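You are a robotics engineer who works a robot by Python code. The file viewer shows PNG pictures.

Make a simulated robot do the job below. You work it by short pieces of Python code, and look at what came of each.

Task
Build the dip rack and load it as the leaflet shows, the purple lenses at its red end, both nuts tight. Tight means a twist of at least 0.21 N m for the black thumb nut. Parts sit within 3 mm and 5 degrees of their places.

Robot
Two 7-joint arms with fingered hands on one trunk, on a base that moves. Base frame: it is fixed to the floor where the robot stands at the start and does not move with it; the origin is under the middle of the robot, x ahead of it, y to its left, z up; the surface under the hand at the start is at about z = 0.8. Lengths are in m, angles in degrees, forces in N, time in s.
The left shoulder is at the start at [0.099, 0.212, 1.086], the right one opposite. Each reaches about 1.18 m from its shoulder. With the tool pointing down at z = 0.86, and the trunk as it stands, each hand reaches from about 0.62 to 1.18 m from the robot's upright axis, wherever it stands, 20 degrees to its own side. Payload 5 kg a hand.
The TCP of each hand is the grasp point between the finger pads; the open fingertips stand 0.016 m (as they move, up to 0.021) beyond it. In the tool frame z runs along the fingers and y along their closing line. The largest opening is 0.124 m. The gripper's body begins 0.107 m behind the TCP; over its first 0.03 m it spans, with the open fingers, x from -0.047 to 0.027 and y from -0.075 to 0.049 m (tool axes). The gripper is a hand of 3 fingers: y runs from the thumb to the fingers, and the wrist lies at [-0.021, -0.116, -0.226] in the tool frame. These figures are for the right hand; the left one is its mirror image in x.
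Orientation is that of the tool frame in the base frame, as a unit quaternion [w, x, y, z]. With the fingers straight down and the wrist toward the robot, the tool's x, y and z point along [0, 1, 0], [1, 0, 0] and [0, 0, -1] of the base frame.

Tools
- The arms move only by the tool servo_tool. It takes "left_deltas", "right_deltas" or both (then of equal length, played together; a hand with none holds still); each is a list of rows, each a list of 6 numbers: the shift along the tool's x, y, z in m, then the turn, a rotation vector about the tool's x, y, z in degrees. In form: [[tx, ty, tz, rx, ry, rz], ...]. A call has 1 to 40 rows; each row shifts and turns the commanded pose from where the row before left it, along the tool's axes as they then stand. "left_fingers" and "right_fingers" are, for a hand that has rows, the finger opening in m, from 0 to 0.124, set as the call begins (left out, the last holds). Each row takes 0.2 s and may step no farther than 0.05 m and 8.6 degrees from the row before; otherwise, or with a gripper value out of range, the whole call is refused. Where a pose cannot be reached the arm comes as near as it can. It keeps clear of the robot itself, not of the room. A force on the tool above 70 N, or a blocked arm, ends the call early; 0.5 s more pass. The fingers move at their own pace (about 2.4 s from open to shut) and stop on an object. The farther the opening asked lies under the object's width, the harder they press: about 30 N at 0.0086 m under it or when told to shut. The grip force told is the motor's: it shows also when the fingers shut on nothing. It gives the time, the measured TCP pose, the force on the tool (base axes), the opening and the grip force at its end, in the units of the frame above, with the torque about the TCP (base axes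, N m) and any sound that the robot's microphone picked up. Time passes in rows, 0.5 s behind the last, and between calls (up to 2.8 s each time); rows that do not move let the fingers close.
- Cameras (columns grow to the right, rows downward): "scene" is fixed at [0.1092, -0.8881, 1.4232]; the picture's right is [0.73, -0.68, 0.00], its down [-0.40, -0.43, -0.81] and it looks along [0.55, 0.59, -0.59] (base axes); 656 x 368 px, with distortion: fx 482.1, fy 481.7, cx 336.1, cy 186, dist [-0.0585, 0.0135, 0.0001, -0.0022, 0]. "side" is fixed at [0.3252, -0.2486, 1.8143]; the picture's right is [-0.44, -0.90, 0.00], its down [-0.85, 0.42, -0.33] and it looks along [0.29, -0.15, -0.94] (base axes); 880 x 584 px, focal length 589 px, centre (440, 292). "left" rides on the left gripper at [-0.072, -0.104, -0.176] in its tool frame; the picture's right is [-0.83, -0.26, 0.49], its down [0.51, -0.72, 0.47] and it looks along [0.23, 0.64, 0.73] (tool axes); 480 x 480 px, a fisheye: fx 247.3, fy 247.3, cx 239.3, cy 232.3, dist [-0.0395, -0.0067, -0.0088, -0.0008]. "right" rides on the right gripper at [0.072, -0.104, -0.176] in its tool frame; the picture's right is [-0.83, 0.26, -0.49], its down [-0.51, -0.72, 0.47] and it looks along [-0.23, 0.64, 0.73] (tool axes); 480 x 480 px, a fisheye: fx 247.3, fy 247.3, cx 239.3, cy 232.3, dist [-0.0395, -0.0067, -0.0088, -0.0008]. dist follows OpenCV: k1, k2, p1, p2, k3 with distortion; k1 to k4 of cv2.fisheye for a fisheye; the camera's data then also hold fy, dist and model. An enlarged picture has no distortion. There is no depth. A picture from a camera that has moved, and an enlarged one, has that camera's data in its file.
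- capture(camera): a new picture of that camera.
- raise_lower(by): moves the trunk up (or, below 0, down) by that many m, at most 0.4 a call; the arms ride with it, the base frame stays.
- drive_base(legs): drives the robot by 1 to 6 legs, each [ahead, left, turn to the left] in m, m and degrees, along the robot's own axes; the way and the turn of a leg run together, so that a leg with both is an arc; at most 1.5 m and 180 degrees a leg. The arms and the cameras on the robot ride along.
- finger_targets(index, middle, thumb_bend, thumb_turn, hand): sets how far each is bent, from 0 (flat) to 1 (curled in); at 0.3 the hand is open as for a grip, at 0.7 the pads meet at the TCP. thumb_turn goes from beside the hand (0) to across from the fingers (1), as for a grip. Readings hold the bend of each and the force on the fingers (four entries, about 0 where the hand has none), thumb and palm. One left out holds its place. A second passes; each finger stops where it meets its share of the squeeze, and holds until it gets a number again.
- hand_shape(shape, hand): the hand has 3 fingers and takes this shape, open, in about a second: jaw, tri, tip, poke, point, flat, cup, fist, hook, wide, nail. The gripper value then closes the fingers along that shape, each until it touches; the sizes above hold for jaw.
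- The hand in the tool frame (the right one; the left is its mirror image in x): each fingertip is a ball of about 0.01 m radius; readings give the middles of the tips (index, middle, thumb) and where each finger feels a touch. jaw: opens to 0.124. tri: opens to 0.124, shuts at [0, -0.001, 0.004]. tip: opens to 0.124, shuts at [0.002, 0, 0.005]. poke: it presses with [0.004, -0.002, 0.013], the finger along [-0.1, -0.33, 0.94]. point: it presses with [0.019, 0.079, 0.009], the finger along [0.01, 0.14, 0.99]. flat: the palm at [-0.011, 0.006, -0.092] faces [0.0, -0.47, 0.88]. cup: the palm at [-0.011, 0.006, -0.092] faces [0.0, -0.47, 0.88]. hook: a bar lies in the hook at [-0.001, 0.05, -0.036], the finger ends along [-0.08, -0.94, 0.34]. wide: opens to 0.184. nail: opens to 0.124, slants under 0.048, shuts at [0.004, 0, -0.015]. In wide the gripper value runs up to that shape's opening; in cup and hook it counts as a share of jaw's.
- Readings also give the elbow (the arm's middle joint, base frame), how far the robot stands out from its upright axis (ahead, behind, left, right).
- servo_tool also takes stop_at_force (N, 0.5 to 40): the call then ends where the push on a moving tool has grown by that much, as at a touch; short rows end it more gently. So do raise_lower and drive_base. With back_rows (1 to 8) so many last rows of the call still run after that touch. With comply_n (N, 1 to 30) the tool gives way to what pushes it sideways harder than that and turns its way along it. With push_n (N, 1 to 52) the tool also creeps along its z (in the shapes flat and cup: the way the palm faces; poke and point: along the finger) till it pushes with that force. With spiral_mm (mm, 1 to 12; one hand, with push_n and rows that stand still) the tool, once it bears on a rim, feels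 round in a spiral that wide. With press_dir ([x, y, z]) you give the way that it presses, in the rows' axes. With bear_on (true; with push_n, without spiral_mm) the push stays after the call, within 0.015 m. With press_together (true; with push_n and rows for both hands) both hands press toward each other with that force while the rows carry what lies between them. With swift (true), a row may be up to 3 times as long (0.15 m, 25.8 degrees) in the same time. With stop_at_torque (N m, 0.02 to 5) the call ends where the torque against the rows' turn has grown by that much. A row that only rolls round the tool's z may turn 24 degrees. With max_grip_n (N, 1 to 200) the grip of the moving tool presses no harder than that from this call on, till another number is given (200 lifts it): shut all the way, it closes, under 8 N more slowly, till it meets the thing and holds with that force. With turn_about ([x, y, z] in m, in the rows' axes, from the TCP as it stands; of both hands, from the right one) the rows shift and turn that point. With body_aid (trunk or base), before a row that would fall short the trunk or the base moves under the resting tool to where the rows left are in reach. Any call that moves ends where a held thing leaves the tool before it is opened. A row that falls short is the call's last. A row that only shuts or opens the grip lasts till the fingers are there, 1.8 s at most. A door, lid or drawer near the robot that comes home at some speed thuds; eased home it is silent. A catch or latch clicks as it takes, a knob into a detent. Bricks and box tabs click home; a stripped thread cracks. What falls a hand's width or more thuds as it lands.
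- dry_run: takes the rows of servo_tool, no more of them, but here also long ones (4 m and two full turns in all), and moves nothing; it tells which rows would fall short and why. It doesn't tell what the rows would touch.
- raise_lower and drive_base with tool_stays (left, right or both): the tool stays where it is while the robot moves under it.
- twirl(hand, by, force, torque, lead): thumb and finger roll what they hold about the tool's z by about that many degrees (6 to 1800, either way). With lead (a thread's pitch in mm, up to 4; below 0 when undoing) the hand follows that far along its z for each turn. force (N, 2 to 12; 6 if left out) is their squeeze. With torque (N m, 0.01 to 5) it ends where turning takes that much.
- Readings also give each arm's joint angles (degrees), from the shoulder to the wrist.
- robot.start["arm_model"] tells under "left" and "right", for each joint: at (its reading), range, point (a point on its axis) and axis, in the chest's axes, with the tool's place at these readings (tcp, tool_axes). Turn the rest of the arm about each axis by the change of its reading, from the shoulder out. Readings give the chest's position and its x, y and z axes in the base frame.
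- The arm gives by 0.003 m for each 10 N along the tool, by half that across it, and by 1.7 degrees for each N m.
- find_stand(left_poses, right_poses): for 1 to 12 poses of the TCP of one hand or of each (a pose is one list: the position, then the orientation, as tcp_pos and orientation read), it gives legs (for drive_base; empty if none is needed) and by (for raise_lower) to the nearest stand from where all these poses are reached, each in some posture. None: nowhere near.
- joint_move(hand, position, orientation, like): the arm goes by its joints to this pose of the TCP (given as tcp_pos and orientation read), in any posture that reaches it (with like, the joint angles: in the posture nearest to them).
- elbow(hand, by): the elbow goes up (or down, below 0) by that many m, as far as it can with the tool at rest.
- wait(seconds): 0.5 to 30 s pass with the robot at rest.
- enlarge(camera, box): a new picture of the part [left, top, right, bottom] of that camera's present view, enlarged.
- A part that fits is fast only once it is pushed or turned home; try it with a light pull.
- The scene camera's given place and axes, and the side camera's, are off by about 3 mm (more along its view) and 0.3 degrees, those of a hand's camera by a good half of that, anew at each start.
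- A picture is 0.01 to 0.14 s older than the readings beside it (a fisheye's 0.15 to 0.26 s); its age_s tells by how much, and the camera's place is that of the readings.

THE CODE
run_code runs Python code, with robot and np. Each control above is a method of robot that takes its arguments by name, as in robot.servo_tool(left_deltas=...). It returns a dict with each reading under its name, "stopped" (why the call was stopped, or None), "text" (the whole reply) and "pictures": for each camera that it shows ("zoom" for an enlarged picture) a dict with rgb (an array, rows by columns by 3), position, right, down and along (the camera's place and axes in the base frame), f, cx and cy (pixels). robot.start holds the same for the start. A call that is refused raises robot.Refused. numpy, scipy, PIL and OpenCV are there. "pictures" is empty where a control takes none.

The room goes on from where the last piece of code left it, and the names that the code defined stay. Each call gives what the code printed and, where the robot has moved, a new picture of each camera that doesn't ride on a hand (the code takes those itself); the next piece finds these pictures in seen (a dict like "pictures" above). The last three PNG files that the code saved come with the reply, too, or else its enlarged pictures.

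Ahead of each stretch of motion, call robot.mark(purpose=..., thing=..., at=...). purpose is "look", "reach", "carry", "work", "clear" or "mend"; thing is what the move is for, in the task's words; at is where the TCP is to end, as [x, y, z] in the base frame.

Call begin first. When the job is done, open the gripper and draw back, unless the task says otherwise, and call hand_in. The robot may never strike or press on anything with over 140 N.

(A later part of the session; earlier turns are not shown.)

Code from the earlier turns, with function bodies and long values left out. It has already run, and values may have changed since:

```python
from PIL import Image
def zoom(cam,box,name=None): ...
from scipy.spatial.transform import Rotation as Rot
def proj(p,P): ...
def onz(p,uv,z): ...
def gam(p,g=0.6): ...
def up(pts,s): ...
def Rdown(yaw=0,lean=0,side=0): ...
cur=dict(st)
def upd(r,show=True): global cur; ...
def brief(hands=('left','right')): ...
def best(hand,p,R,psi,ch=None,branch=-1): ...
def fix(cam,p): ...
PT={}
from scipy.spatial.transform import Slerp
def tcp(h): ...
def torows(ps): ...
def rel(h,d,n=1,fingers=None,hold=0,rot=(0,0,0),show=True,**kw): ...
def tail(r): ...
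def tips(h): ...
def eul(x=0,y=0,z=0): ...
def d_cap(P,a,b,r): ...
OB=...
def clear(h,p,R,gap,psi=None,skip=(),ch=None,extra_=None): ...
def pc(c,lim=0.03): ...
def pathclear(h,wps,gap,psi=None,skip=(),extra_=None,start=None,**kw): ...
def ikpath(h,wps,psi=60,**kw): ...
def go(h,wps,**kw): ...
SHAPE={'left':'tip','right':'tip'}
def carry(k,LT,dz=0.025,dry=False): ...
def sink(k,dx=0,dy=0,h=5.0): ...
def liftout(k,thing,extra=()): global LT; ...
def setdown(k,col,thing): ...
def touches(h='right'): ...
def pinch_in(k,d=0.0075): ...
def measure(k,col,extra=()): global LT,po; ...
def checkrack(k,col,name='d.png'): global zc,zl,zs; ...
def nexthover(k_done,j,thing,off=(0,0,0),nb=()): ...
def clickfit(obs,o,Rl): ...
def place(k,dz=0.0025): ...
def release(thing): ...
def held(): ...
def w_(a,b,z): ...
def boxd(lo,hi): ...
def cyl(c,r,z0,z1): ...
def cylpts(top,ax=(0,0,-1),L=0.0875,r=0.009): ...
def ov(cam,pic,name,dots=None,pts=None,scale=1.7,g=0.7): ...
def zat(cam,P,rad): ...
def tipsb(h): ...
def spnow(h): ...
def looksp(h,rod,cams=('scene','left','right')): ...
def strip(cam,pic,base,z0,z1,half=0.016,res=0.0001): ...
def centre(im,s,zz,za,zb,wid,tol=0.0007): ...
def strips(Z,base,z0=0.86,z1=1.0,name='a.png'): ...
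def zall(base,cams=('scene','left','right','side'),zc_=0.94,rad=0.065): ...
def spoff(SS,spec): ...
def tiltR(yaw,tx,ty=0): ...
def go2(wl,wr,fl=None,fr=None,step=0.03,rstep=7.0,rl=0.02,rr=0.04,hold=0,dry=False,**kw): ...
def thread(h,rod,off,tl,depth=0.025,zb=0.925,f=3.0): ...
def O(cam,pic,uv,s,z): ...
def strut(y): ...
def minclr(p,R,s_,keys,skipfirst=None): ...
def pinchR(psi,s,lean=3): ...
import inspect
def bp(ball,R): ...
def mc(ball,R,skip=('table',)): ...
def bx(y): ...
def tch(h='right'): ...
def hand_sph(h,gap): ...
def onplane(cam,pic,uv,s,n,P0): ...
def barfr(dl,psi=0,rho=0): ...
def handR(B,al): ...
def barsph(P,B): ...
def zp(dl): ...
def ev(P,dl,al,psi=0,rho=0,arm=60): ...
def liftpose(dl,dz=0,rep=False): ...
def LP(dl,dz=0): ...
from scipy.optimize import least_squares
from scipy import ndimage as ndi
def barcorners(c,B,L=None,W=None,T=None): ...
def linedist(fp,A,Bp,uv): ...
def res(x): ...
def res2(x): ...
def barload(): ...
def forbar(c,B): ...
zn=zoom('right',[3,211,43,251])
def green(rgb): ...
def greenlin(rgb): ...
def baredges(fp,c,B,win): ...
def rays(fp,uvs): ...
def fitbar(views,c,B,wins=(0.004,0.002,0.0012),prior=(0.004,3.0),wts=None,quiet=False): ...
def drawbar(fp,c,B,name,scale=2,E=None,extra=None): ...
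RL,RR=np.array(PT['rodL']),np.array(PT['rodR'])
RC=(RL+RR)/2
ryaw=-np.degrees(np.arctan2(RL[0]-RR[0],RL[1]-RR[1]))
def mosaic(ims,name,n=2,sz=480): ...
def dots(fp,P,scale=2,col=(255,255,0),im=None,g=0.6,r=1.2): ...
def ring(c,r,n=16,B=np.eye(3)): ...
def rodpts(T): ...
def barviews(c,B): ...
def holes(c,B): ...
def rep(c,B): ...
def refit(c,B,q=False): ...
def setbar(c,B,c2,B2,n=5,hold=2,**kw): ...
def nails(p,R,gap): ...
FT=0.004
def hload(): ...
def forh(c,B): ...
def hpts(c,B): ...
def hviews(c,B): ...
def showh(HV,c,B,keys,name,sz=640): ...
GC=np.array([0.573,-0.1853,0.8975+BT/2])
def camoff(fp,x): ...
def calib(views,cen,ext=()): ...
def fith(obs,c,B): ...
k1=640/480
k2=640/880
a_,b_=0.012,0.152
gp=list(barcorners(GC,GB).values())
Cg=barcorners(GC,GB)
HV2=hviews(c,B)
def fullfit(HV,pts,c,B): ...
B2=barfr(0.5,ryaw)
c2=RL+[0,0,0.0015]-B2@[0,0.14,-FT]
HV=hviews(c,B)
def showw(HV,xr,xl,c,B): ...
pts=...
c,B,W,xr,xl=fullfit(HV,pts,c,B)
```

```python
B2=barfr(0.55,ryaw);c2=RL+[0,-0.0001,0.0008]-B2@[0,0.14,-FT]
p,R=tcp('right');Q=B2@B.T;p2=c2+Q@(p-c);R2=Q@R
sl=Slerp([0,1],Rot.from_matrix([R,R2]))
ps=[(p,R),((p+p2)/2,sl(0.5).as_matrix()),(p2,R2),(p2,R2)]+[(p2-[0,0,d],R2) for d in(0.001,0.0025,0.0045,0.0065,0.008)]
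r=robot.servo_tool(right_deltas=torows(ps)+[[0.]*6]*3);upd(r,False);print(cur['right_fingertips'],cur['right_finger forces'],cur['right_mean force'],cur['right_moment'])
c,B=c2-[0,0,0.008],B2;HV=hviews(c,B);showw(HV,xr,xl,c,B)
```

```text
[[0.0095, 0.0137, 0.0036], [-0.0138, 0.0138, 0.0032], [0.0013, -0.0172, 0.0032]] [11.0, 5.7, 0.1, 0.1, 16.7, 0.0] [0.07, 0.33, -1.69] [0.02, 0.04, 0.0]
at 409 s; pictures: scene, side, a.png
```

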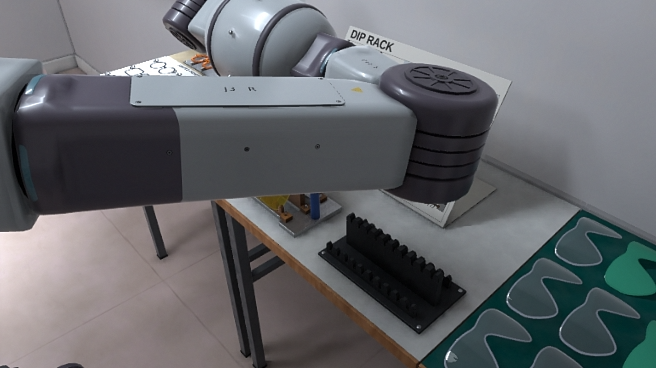

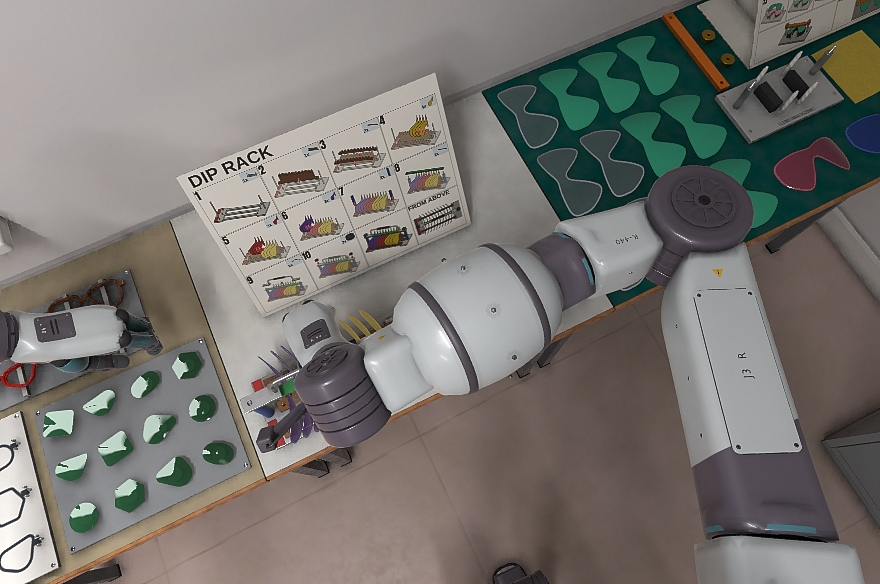

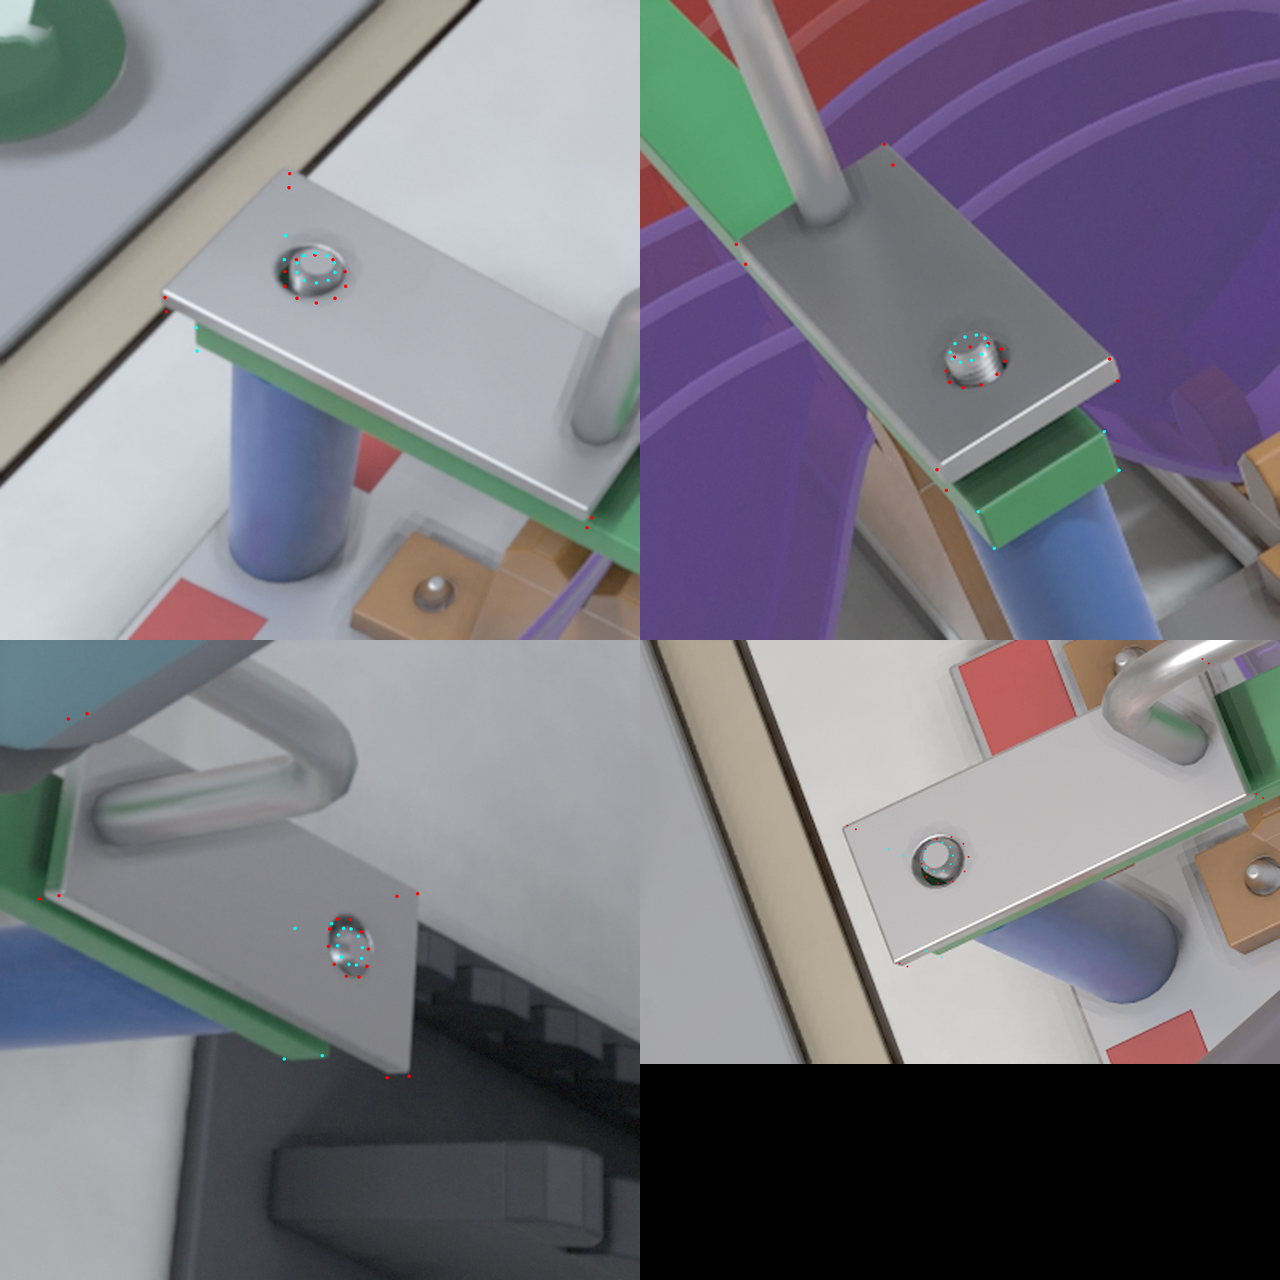

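```python
r=setbar(c,B,[RC[0],RC[1]-0.0002,0.905+FT+0.003],barfr(0,ryaw),n=3,hold=0)
r=rel('right',[0,0,-0.0055],n=3,stop_at_force=3.5);print(cur['right_finger forces'])
robot.mark(purpose='clear',thing='handle',at=(tcp('right')[0]+[0,0,0.04]).round(4).tolist())
r=robot.servo_tool(right_deltas=[[0.]*6]*2,right_fingers=0.032);upd(r,False);brief(['right']);tail(r);tips('right')
c,B=np.array([RC[0],RC[1],0.905+FT]),barfr(0,ryaw);HV=hviews(c,B);showw(HV,xr,xl,c,B)
```

```text
t 411.4 stopped: stopped in row 3 (right hand): the force on the tool changed by as much as was asked; the commanded pose now lies on the row's line, as far along as the tool got | base [-0.0308, -0.218, 0.3] chest [0.0226, -0.217, 1.26] 26.3
right [0.573, -0.181, 0.9606] [-0.001, 0.706, 0.708, -0.009] F [-0.6, -0.1, -0.7] M [0.03, 0.01, 0.01] gap 0.0118 grip 20.1 jaw
    q [105.6, 31.1, -87.7, 126.1, 44.6, -95.4, 91.7] elbow [0.4626, -0.6422, 1.1745]
   >> ["stopped in row 3 (right hand): the force on the tool changed by as much as was asked; the commanded pose now lies on the row's line, as far along as the tool got", 'right_touch: [[0.0096, 0.0072, 0.0036], [-0.0151, 0.0075, 0.0042], [0.0012, -0.0091, 0.0035]]']
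[11.3, 6.2, 0.0, 0.0, 17.3, 0.1]
t 412.9 stopped: None | base [-0.0308, -0.218, 0.3] chest [0.0225, -0.2169, 1.2601] 26.3
right [0.5731, -0.1809, 0.9603] [-0.001, 0.706, 0.708, -0.009] F [0.1, -0.6, -0.3] M [0.0, 0.0, 0.01] gap 0.0326 grip 0.1 jaw
    q [105.6, 31.1, -87.7, 126.0, 44.6, -95.4, 91.7] elbow [0.4626, -0.6422, 1.1745]
   >> ['left_mean force: [0.11, -0.03, 0.0]', 'right_mean force: [0.01, 0.1, -0.38]']
right tips tool [[0.0084, 0.025, 0.0045], [-0.0148, 0.0248, 0.0042], [-0.0007, -0.0266, 0.0032]] 
   base [[0.598, -0.1725, 0.9554], [0.5979, -0.1957, 0.9559], [0.5465, -0.1817, 0.9575]] forces [0.1, 0.1, 0.0, 0.0, 0.1, 0.0]
at 413 s; pictures: scene, side, a.png
```

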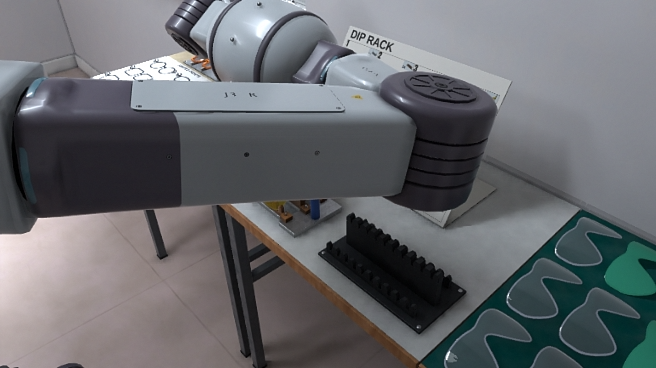

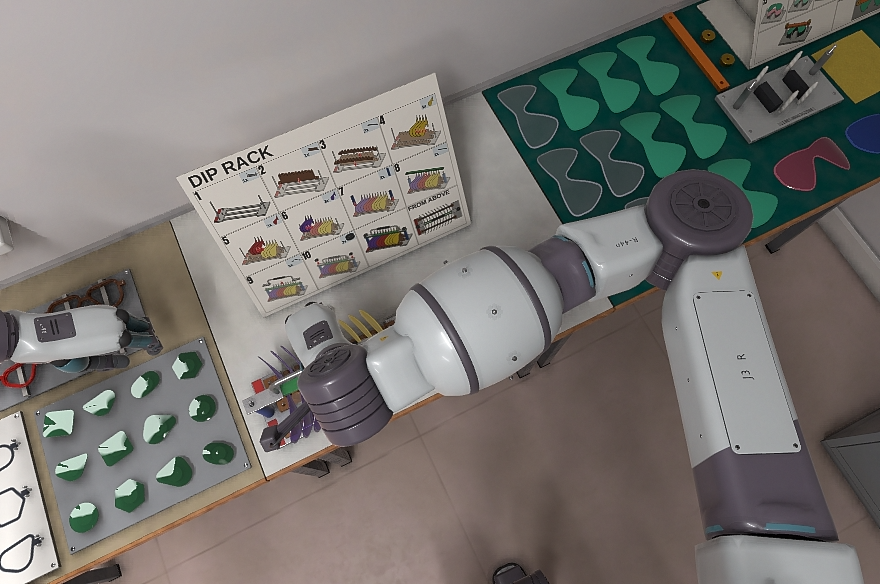

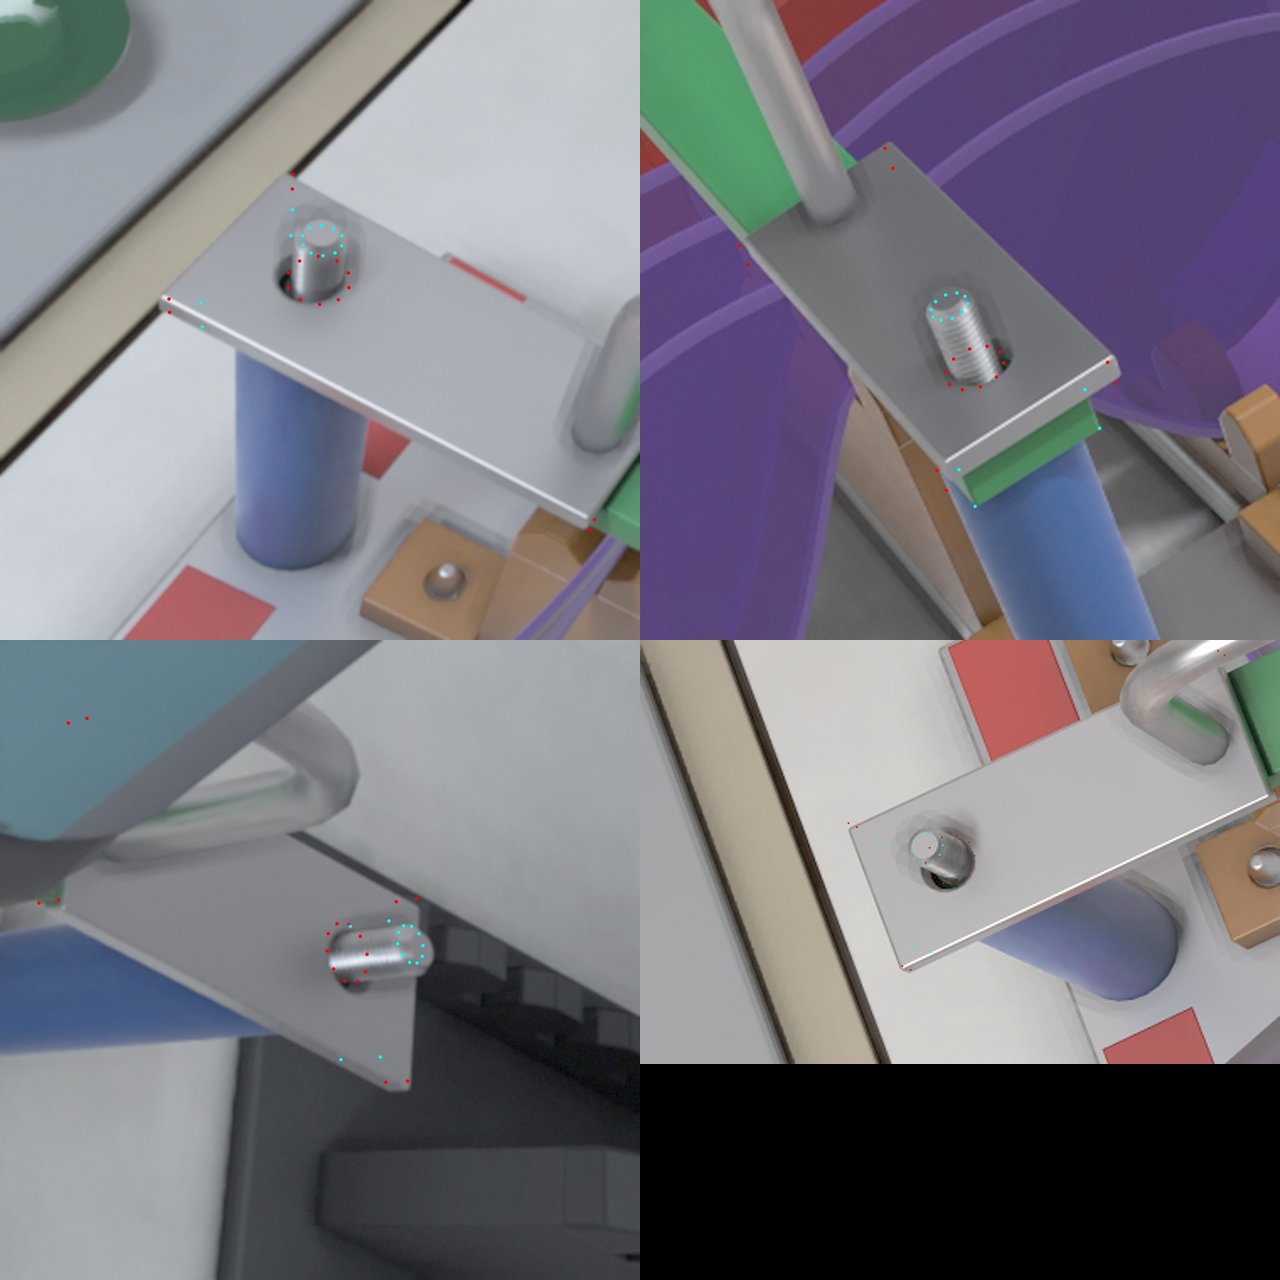

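```python
N1=np.array(PT['nut1'])
zl=zat('left',N1-[0,0,0.005],0.025)
zr=zat('right',N1-[0,0,0.005],0.025)
zs=zoom('side',[325,240,375,275])
mosaic([Image.fromarray(gam(zl,0.45)),Image.fromarray(gam(zr,0.45)),Image.fromarray(gam(zs,0.6)),Image.fromarray(gam(zn,0.45))],'a.png',2,640)
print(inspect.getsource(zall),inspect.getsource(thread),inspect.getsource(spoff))
```

```text
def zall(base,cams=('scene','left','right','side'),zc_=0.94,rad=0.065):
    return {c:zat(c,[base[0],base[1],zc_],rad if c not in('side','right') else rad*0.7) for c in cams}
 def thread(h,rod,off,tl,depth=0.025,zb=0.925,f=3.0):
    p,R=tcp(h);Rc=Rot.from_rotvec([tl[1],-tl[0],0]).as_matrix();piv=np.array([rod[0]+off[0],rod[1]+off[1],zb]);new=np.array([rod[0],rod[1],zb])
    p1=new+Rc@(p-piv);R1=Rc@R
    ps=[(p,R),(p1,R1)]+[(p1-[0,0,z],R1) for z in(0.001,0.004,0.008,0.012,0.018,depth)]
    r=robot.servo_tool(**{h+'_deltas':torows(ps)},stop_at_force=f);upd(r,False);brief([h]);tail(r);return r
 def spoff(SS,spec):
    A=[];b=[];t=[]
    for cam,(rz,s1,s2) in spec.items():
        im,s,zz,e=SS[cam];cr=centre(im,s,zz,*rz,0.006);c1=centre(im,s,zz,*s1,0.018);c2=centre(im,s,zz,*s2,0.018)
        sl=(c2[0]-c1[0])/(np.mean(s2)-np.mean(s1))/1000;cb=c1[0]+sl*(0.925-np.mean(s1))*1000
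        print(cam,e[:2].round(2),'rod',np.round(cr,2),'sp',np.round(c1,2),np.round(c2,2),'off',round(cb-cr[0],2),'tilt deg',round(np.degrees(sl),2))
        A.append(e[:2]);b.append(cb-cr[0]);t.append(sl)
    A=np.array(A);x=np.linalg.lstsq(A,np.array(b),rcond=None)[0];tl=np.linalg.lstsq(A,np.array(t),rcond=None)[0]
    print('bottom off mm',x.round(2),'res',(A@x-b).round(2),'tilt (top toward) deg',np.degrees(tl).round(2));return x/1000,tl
at 413 s; pictures: a.png
```

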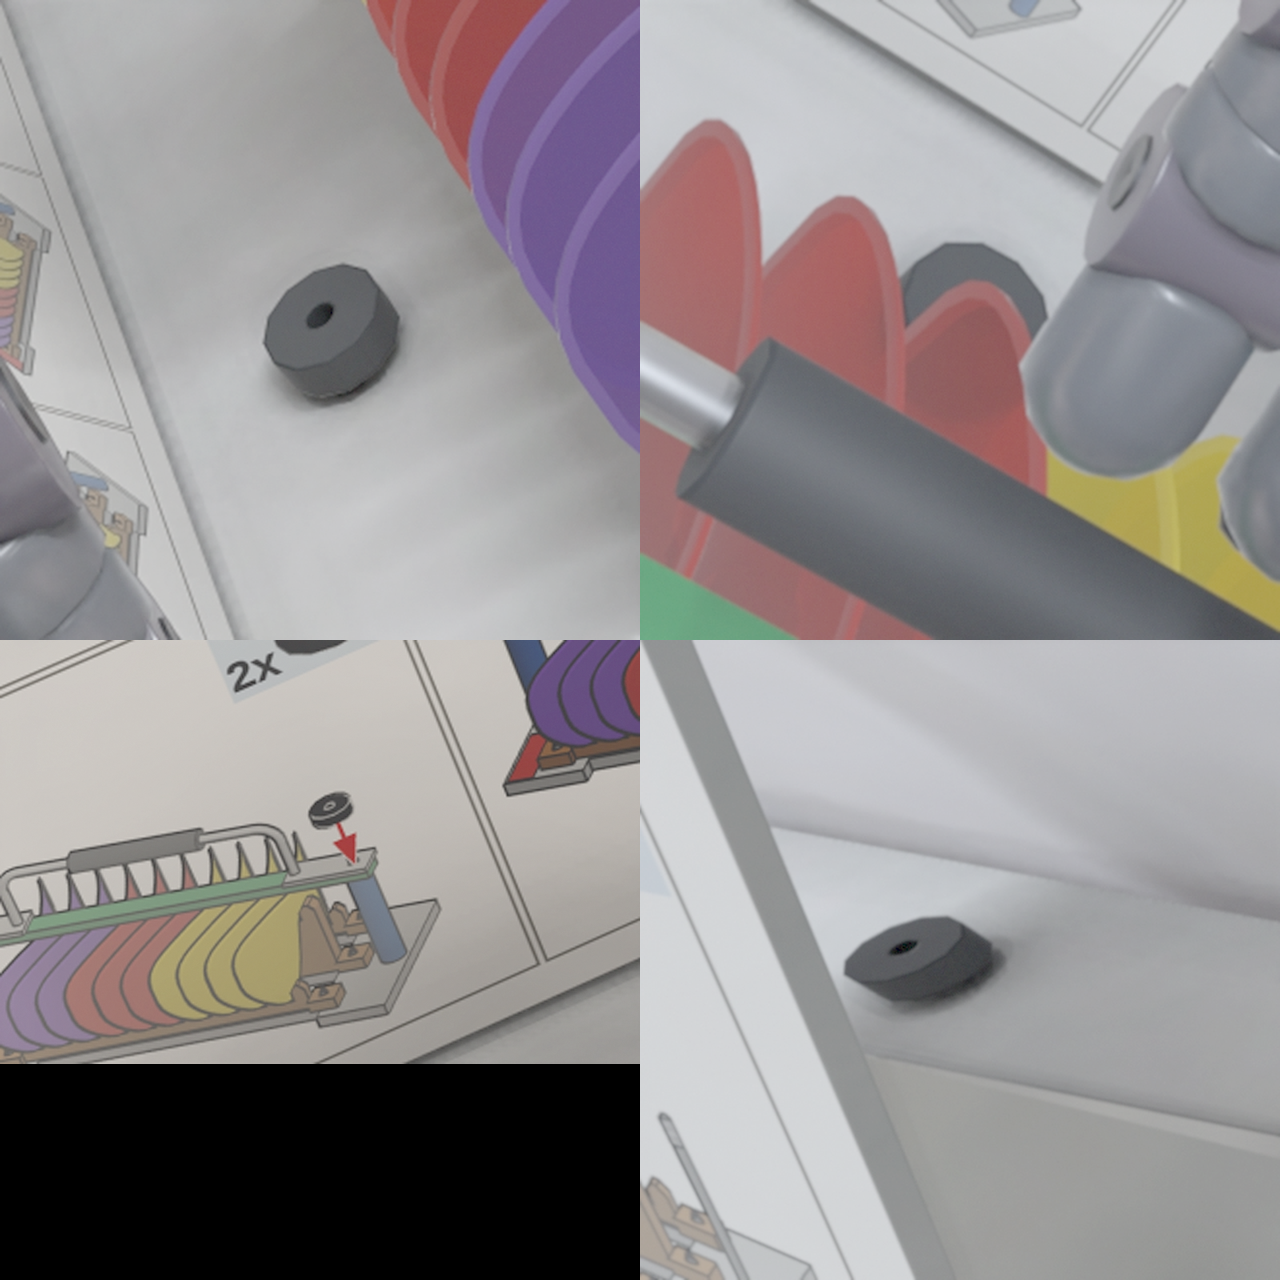

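```python
HA=[(0.573,-0.0885,0.909),(0.573,-0.0885,0.95),(0.573,-0.0975,0.9575),(0.573,-0.2725,0.9575),(0.573,-0.2815,0.95),(0.573,-0.2815,0.909)]
OB['handle']=lambda P:np.minimum.reduce([d_cap(P,HA[i],HA[i+1],0.0042) for i in range(5)]+[d_cap(P,(0.573,-0.145,0.9575),(0.573,-0.225,0.9575),0.008)])
fa,fb=boxd(np.array([0.561,-0.093,0.905]),np.array([0.585,-0.033,0.909])),boxd(np.array([0.561,-0.337,0.905]),np.array([0.585,-0.277,0.909]))
OB['foot']=lambda P:np.minimum(fa(P),fb(P))
fl_=fix('left',zl)
V1=[O('left',zl,uv,640/480,0.8151) for uv in [(343,264),(367,268),(377,286),(265,342),(275,360),(300,366),(329,362),(320,315)]]
cen=V1[-1];print(cen,[(round(np.degrees(np.arctan2(*(v-cen)[1::-1]))%30,1),round(np.linalg.norm(v-cen),4)) for v in V1[:-1]])
SHAPE['right']='tip'
TM=np.array([0.001,-0.0008,0.0042])
for yaw in (75,90,105):
    Rn=Rdown(yaw,0);pn=np.array([N1[0],N1[1],0.813])-Rn@TM
    print(yaw,pc(clear('right',pn,Rn,0.04,75,skip=('table',)),0.04),best('right',pn,Rn,75)[1].round(0))
for yaw in (0,15,30):
    Rn=Rdown(yaw,0)
    for z_ in (0.935,0.921):
        pn=np.array([RR[0],RR[1],z_])-Rn@TM;print(yaw,z_,pc(clear('right',pn,Rn,0.03,75,skip=('table','rods')),0.03),best('right',pn,Rn,75)[1].round(0))
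```

```text
[ 0.6918 -0.1977  0.8151] [(np.float64(16.8), np.float64(0.0134)), (np.float64(17.8), np.float64(0.0141)), (np.float64(19.6), np.float64(0.0138)), (np.float64(18.9), np.float64(0.0135)), (np.float64(17.8), np.float64(0.0134)), (np.float64(20.5), np.float64(0.0132)), (np.float64(20.0), np.float64(0.0144))]
75 lenses 11(thumb2.5), handle 21(cam2.0), leaflet 31(index0.0), plate 31(index0.0), strutL 31(index0.0) [ 88.  34. -76.  93.  80. -54. -23.]
90 lenses 20(index2.8), plate 36(thumb0.0), leaflet 36(thumb0.0), strutL 38(index0.0) [ 90.  31. -76.  88.  92. -60. -43.]
105 lenses 12(index2.8), leaflet 28(thumb0.0), plate 28(thumb0.0) [ 91.  28. -76.  82. 100. -67. -61.]
0 0.935 foot 18(index0.0), bar 23(index0.0), spR 30(index0.0) [ 87.  49. -70. 133.  38. -92.  75.]
0 0.921 foot 7(index0.0), bar 12(index0.0), spR 18(index0.0) [ 86.  49. -71. 133.  36. -91.  75.]
15 0.935 foot 18(index0.0), bar 23(index0.0), handle 28(index0.0), spR 30(index0.0) [ 85.  53. -67. 132.  42. -81.  59.]
15 0.921 foot 6(index0.0), bar 11(index0.0), spR 18(index0.0), handle 28(index0.0) [ 83.  53. -68. 132.  41. -80.  59.]
30 0.935 foot 17(index0.0), handle 21(index0.0), bar 21(index0.0), spR 30(index0.0) [ 83.  55. -65. 130.  50. -71.  42.]
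30 0.921 foot 4(index0.0), bar 9(index0.0), spR 18(index0.0), handle 21(index1.5), lenses 30(index0.0) [ 82.  55. -65. 130.  49. -71.  42.]
at 413 s; pictures: none, as the robot has not moved
```

```python
N1=np.array([0.6918,-0.197,0.8151]);Rn=Rdown(93.8,0);pn=np.array([N1[0],N1[1],0.813])-Rn@TM
p,R=tcp('right')
w0=[(p+[0,0,0.022],R),(p+[0.006,-0.004,0.042],Rdown(6,0))]
w=[([0.64,-0.205,1.005],Rdown(50,0)),([0.688,-0.198,0.96],Rdown(88,0)),(pn+[0,0,0.09],Rn),(pn+[0,0,0.028],Rn)]
pathclear('right',w,0.05,75,skip=('table',),start=w0[-1],round_=0.04);print(ikpath('right',w,80,start=w0[-1],round_=0.04))
print(pc(clear('right',*w0[-1],0.124,75)))
r=go('right',w0,round_=0.012,step=0.025,show=False)
robot.mark(purpose='reach',thing='black thumb nut',at=pn.round(4).tolist())
r=robot.hand_shape(shape='tip',hand='right');upd(r,False)
r=go('right',w,fingers=0.040,max_grip_n=8,step=0.03,round_=0.04,hold=2);tips('right')
zr=zat('right',N1,0.035);zl=zat('left',N1,0.035)
mosaic([dots(fix('right',zr),ring(N1,0.0137,12)+ring(N1,0.003,8),col=(255,0,0),r=2,g=0.5),dots(fix('left',zl),ring(N1,0.0137,12)+list(tipsb('right')),col=(255,0,0),r=2,g=0.5)],'a.png',2,640)
```

```text
lenses 22(index2.0@39), handle 24(thumb0.0@7)
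16.86541138154911

t 419.4 stopped: None | base [-0.0308, -0.2179, 0.3] chest [0.0222, -0.2157, 1.2592] 26.2
right [0.6914, -0.1965, 0.8441] [0.002, -0.031, 1.0, -0.001] F [0.3, 1.2, 0.1] M [0.0, 0.0, 0.01] gap 0.0414 grip 0.0 tip
    q [97.3, 32.3, -84.1, 87.8, 100.0, -57.3, -46.7] elbow [0.4425, -0.6538, 1.1178]
   >> ['left_mean force: [0.4, -0.35, -0.08]', 'right_mean force: [0.04, 0.55, -0.53]']
right tips tool [[0.001, 0.0303, 0.0051], [-0.0127, -0.0043, -0.0571], [-0.0005, -0.0312, 0.0032]] 
   base [[0.6885, -0.1663, 0.8389], [0.7041, -0.1999, 0.9013], [0.6938, -0.2276, 0.841]] forces [0.1, 0.1, 0.0, 0.0, 0.1, 0.0]
at 419 s; pictures: scene, side, a.png
```

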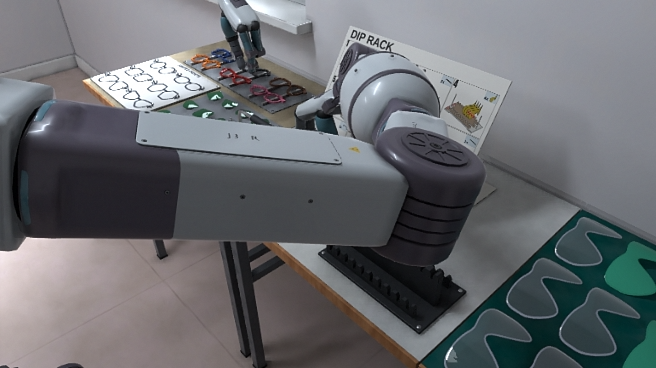

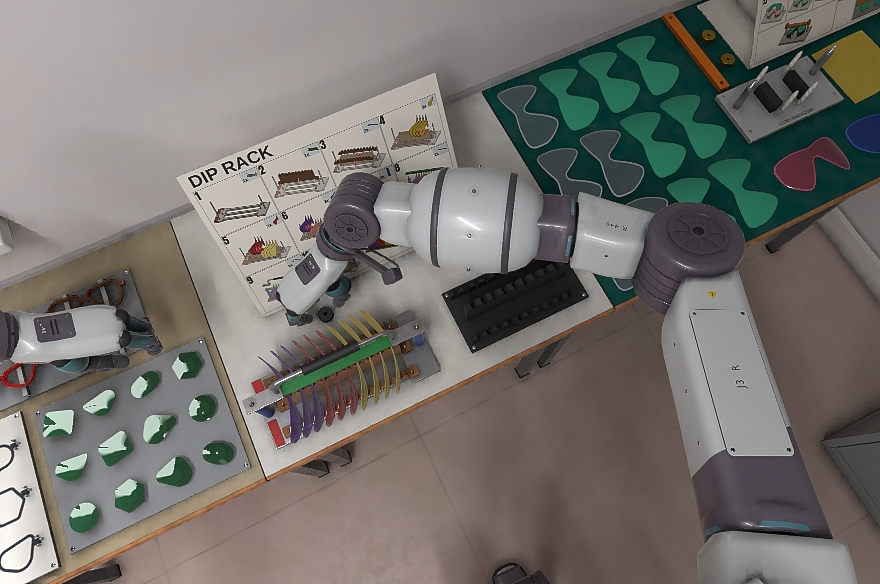

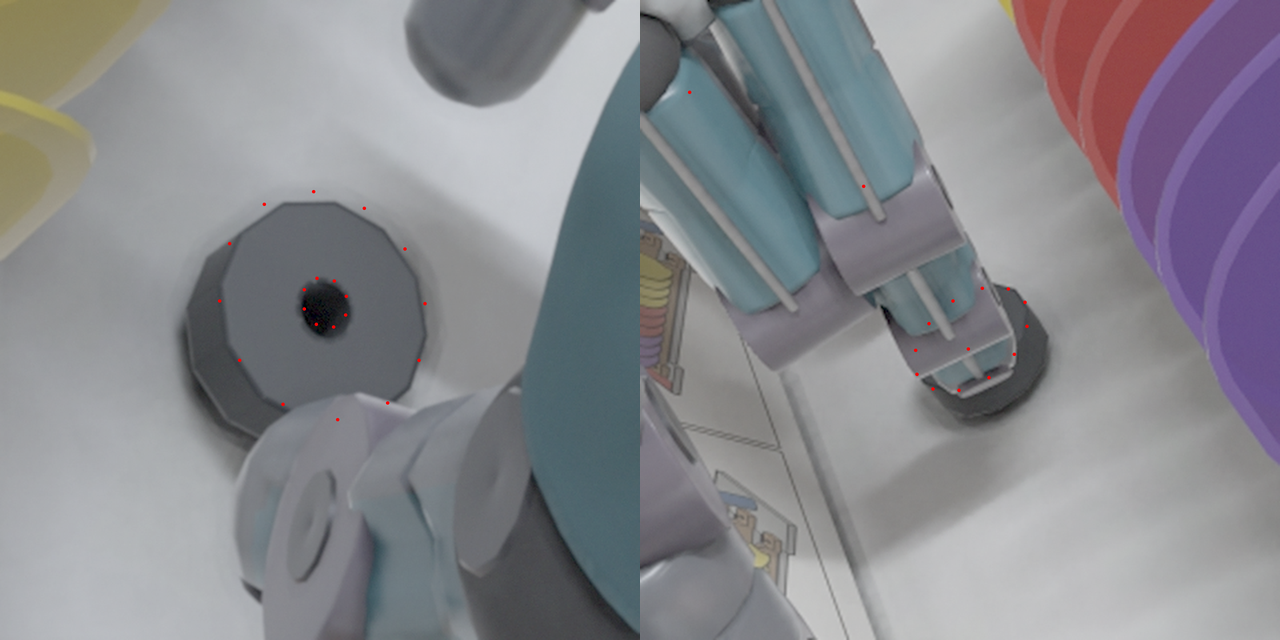

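```python
q=O('right',zr,(325,307),640/480,0.8151);print(q)
pn=np.array([q[0],q[1],0.8125])-Rn@TM
r=go('right',[(pn+[0,0,0.005],Rn)],n=4,show=False)
r=rel('right',[0,0,-0.008],n=3,stop_at_force=2.5);tips('right');tch()
```

```text
[ 0.692  -0.1975  0.8151]
t 421.8 stopped: stopped in row 3 (right hand): the force on the tool changed by as much as was asked; the commanded pose now lies on the row's line, as far along as the tool got | base [-0.0308, -0.2179, 0.3] chest [0.0224, -0.2157, 1.2592] 26.2
right [0.6932, -0.197, 0.8158] [-0.002, -0.035, 0.999, 0.002] F [-0.3, 0.3, 0.2] M [0.0, 0.02, 0.03] gap 0.0416 grip 0.1 tip
    q [95.0, 31.4, -83.6, 85.4, 100.1, -57.0, -49.6] elbow [0.4392, -0.6481, 1.0977]
   >> ["stopped in row 3 (right hand): the force on the tool changed by as much as was asked; the commanded pose now lies on the row's line, as far along as the tool got"]
right tips tool [[0.001, 0.0303, 0.0051], [-0.0127, -0.0043, -0.0571], [-0.0005, -0.0312, 0.0032]] 
   base [[0.6901, -0.1668, 0.8108], [0.7064, -0.2006, 0.8728], [0.6959, -0.2281, 0.8125]] forces [0.3, 0.0, 0.0, 0.0, 0.0, 0.1]
at 422 s; pictures: scene, side
```

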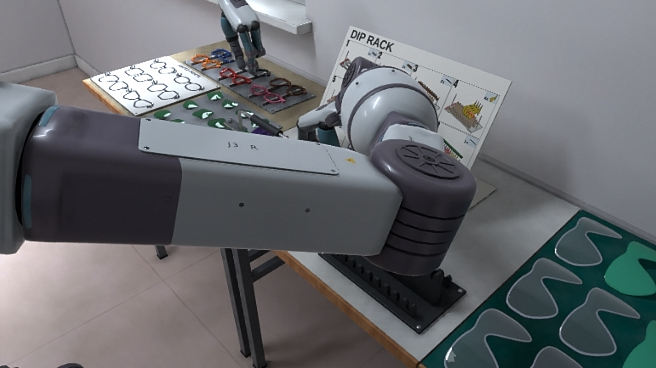

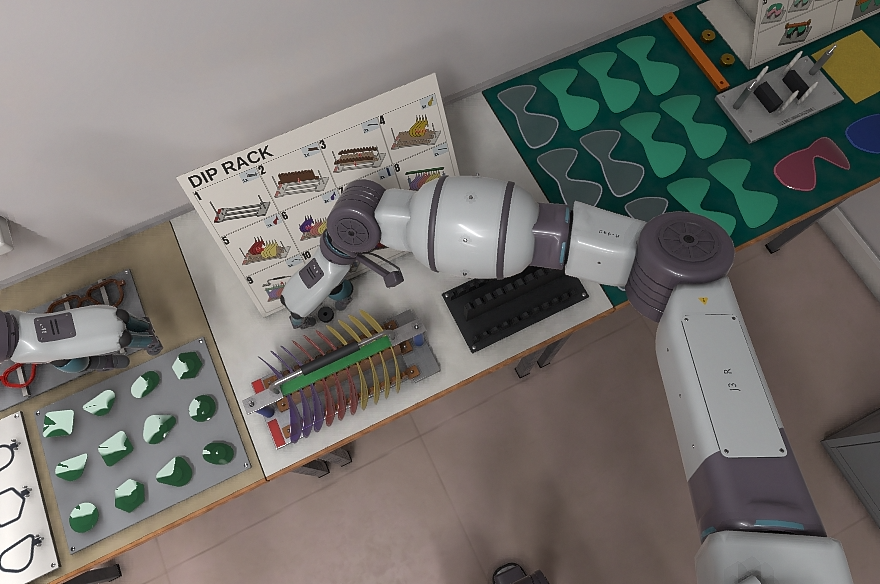

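```python
def nutfit(cam,zz,c0,R0=np.eye(3)):
    pass
zr=zat('right',N1,0.03);g=ndi.gaussian_filter(zr['rgb'].astype(float).mean(2),1.5)
def holec(fp,P,rad=0.006):
    """centre of the dark hole near P (pixels)"""
    g=ndi.gaussian_filter(fp['rgb'].astype(float).mean(2),1.0);u=proj(fp,np.array(P))[0];rp=rad*fp['f']/np.linalg.norm(np.array(P)-fp['position'])
    yy,xx=np.mgrid[:g.shape[0],:g.shape[1]];m=(xx-u[0])**2+(yy-u[1])**2<rp**2
    hi=np.percentile(g[m],80);lo=np.percentile(g[m],3);d=m&(g<hi-0.35*(hi-lo));lab,n=ndi.label(d);k=1+np.argmax(ndi.sum(d,lab,range(1,n+1)));d=ndi.binary_fill_holes(lab==k)
    return np.array([xx[d].mean(),yy[d].mean()]),np.sqrt(d.sum()/np.pi)/rp*rad
fr=fix('right',zr);uv,rr_=holec(fr,N1);p,R=tcp('right');zt=p[2]-0.0158+0.0146
q=onz(fr,uv,zt);e=R.T@(q-p);print(q,rr_,e)
d=R@np.array([e[0]-0.001,e[1]+0.0008,0]);d[2]=0.0005;print(d)
r=rel('right',d,n=1,hold=3,fingers=0.0,max_grip_n=8);tips('right');tch()
zr=zat('right',N1,0.03);zl=zat('left',N1,0.03);zs=zat('side',N1,0.03)
mosaic([dots(fix(k,v),ring(N1,0.0137,12)+ring(N1,0.003,8),col=(255,0,0),r=2,g=0.5) for k,v in(('right',zr),('left',zl),('side',zs))],'a.png',2,640)
```

```text
[ 0.6923 -0.1974  0.8146] 0.003426202049516348 [ 0.0009 -0.0003  0.0012]
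[0.0001 0.0005 0.0005]
t 423.1 stopped: None | base [-0.0308, -0.218, 0.3] chest [0.0224, -0.2157, 1.2592] 26.2
right [0.6935, -0.1971, 0.8174] [-0.002, -0.035, 0.999, 0.002] F [-0.1, -0.6, 0.7] M [0.0, 0.03, -0.04] gap 0.0259 grip 7.7 tip
    q [95.0, 31.4, -83.6, 85.5, 100.1, -56.9, -49.5] elbow [0.4415, -0.6474, 1.1024]
   >> ['left_mean force: [0.33, -0.05, 0.06]', 'right_mean force: [0.14, 0.16, 0.82]', 'right_touch: [[0.0018, 0.0143, 0.0056], -, [0.001, -0.0133, 0.003]]']
right tips tool [[0.002, 0.0213, 0.0047], [-0.0136, -0.0039, -0.0582], [-0.0001, -0.0222, 0.0038]] 
   base [[0.69, -0.176, 0.8128], [0.7076, -0.2003, 0.8755], [0.6951, -0.2192, 0.8135]] forces [3.8, 0.0, 0.1, 0.0, 3.3, 0.0]
touch 0 [0.0018, 0.0143, 0.0056] base [ 0.6907 -0.1829  0.8119] rel ball [ 0.0007 -0.007  -0.0009]
touch 2 [0.001, -0.0133, 0.003] base [ 0.6934 -0.2104  0.8143] rel ball [-0.0017  0.0088  0.0008]
at 423 s; pictures: scene, side, a.png
```

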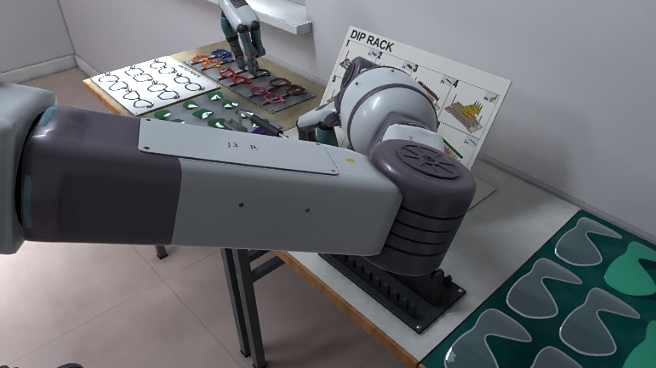

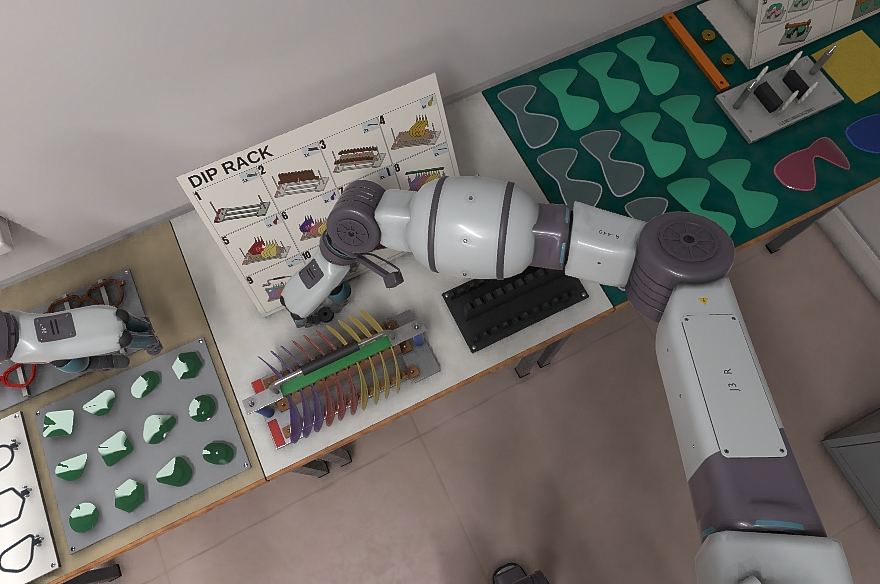

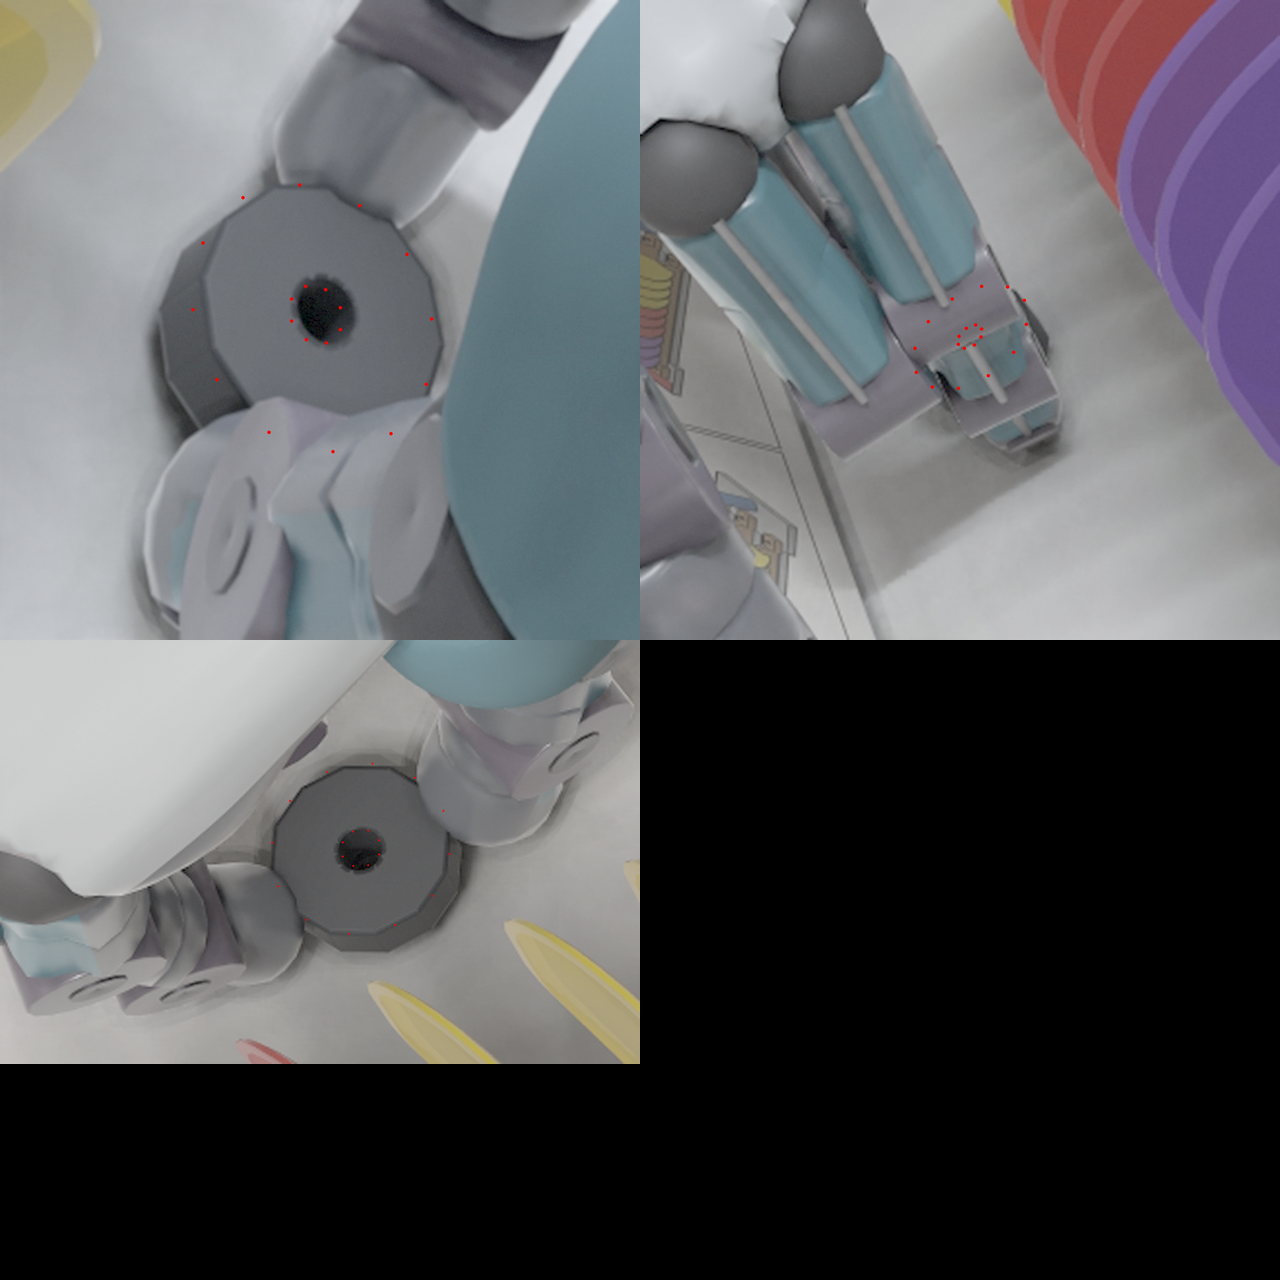

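```python
NR=0.0135
def nutedges(fp,c,B,win):
    g=ndi.gaussian_filter(fp['rgb'].astype(float).mean(2),0.8);H,W=g.shape;out=[]
    V=[c+B@[NR*np.cos(a),NR*np.sin(a),0] for a in np.radians(np.arange(13)*30)];sc=fp['f']/np.linalg.norm(c-fp['position']);uc=proj(fp,c)[0]
    ins=proj(fp,np.array(ring(c,0.008,24,B)));face=np.median(ndi.map_coordinates(g,ins[:,::-1].T,order=1))
    for i in range(12):
        for t in(0.2,0.35,0.5,0.65,0.8):
            P=V[i]*(1-t)+V[i+1]*t;u0,u1=proj(fp,np.array([P,P+(V[i+1]-V[i])*0.1]));d=(u1-u0)/np.linalg.norm(u1-u0);nn=np.array([d[1],-d[0]])
            if (u0-uc)@nn<0: nn=-nn
            wp=max(win*sc,4);ss=np.arange(-wp-3,wp+.01,0.5);uv=u0+ss[:,None]*nn
            if uv.min()<1 or uv[:,0].max()>W-2 or uv[:,1].max()>H-2: continue
            v=ndi.map_coordinates(g,uv[:,::-1].T,order=1);f0=v[:5].mean()
            if abs(f0/face-1)>0.22: continue
            k=np.where(np.abs(v/f0-1)>0.14)[0]
            if not len(k) or k[0]<5: continue
            k=k[0];a0,a1=abs(v[k-1]/f0-1),abs(v[k]/f0-1);s_=ss[k-1]+0.5*(0.14-a0)/(a1-a0)
            if v[k]>f0: s_-=0.0002*sc
            out.append((i,u0+s_*nn))
    return out
def fitnut(views,c,B,wins=(0.002,0.0012,0.0008),zprior=0.002,quiet=False,usehole=True):
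    c=np.array(c,float);c0=c.copy();B0=B.copy();HO=None
    for win in wins:
        E=[];HO=[]
        for fp in views:
            e=nutedges(fp,c,B,win)
            if len(e)>3: E.append((e,)+rays(fp,[q[1] for q in e]))
            if usehole:
                uv,rr_=holec(fp,c)
                if 0.0026<rr_<0.0038: HO.append((fp,uv))
        def res(x):
            c2=c+x[:3];B2=B@Rot.from_rotvec(x[3:]).as_matrix();V=np.array([c2+B2@[NR*np.cos(a),NR*np.sin(a),0] for a in np.radians(np.arange(13)*30)]);r=[]
            for e,o,d in E:
                I=np.array([q[0] for q in e]);n=np.cross(d,V[I+1]-V[I]);n/=np.linalg.norm(n,axis=1)[:,None];sg=np.sign(((V[I]-c2)*n).sum(1));r.append(((V[I]-o)*n).sum(1)*sg*1000)
            for fp,uv in HO: r.append((proj(fp,c2)[0]-uv)*np.linalg.norm(c2-fp['position'])/fp['f']*1000*1.5)
            return np.concatenate(r+[[(c2[2]-c0[2])/zprior*0.3],np.degrees(Rot.from_matrix(B0.T@B2).as_rotvec())/8*0.1])
        s=least_squares(res,np.zeros(6),loss='soft_l1',f_scale=0.08,x_scale=[1e-3]*3+[2e-2]*3);c=c+s.x[:3];B=B@Rot.from_rotvec(s.x[3:]).as_matrix()
    if not quiet: print('n',[len(e[0]) for e in E],len(HO),'med',np.median(s.fun).round(2),np.median(np.abs(s.fun)).round(2),'c',c.round(4),'axis tilt deg (x,y)',np.degrees(B[:2,2]).round(1),'spin',round(np.degrees(np.arctan2(B[1,0],B[0,0]))%30,1))
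    return c,B
def nutpts(c,B): return ring(c,NR,12,B)+ring(c,0.0034,8,B)+ring(c-B[:,2]*0.0102,NR,12,B)
c,B=fitnut([fix('right',zr)],N1,eul(0,0,18.8),zprior=1e-5);c,B=fitnut([fix('side',zs)],N1,eul(0,0,18.8),zprior=1e-5)
c,B=fitnut([fix('right',zr),fix('side',zs)],N1,eul(0,0,18.8))
mosaic([dots(fix(k,v),nutpts(c,B),col=(255,0,0),r=2,g=0.5) for k,v in(('right',zr),('side',zs))],'a.png',2,640)
```

```text
n [45] 1 med 0.01 0.03 c [ 0.6926 -0.1962  0.8151] axis tilt deg (x,y) [0.1 2.2] spin 17.1
n [55] 1 med 0.01 0.04 c [ 0.6915 -0.1966  0.8151] axis tilt deg (x,y) [1.6 2.4] spin 17.1
n [47, 55] 2 med 0.06 0.2 c [ 0.6914 -0.1969  0.8164] axis tilt deg (x,y) [-3.3  6.5] spin 16.0
at 423 s; pictures: a.png
```

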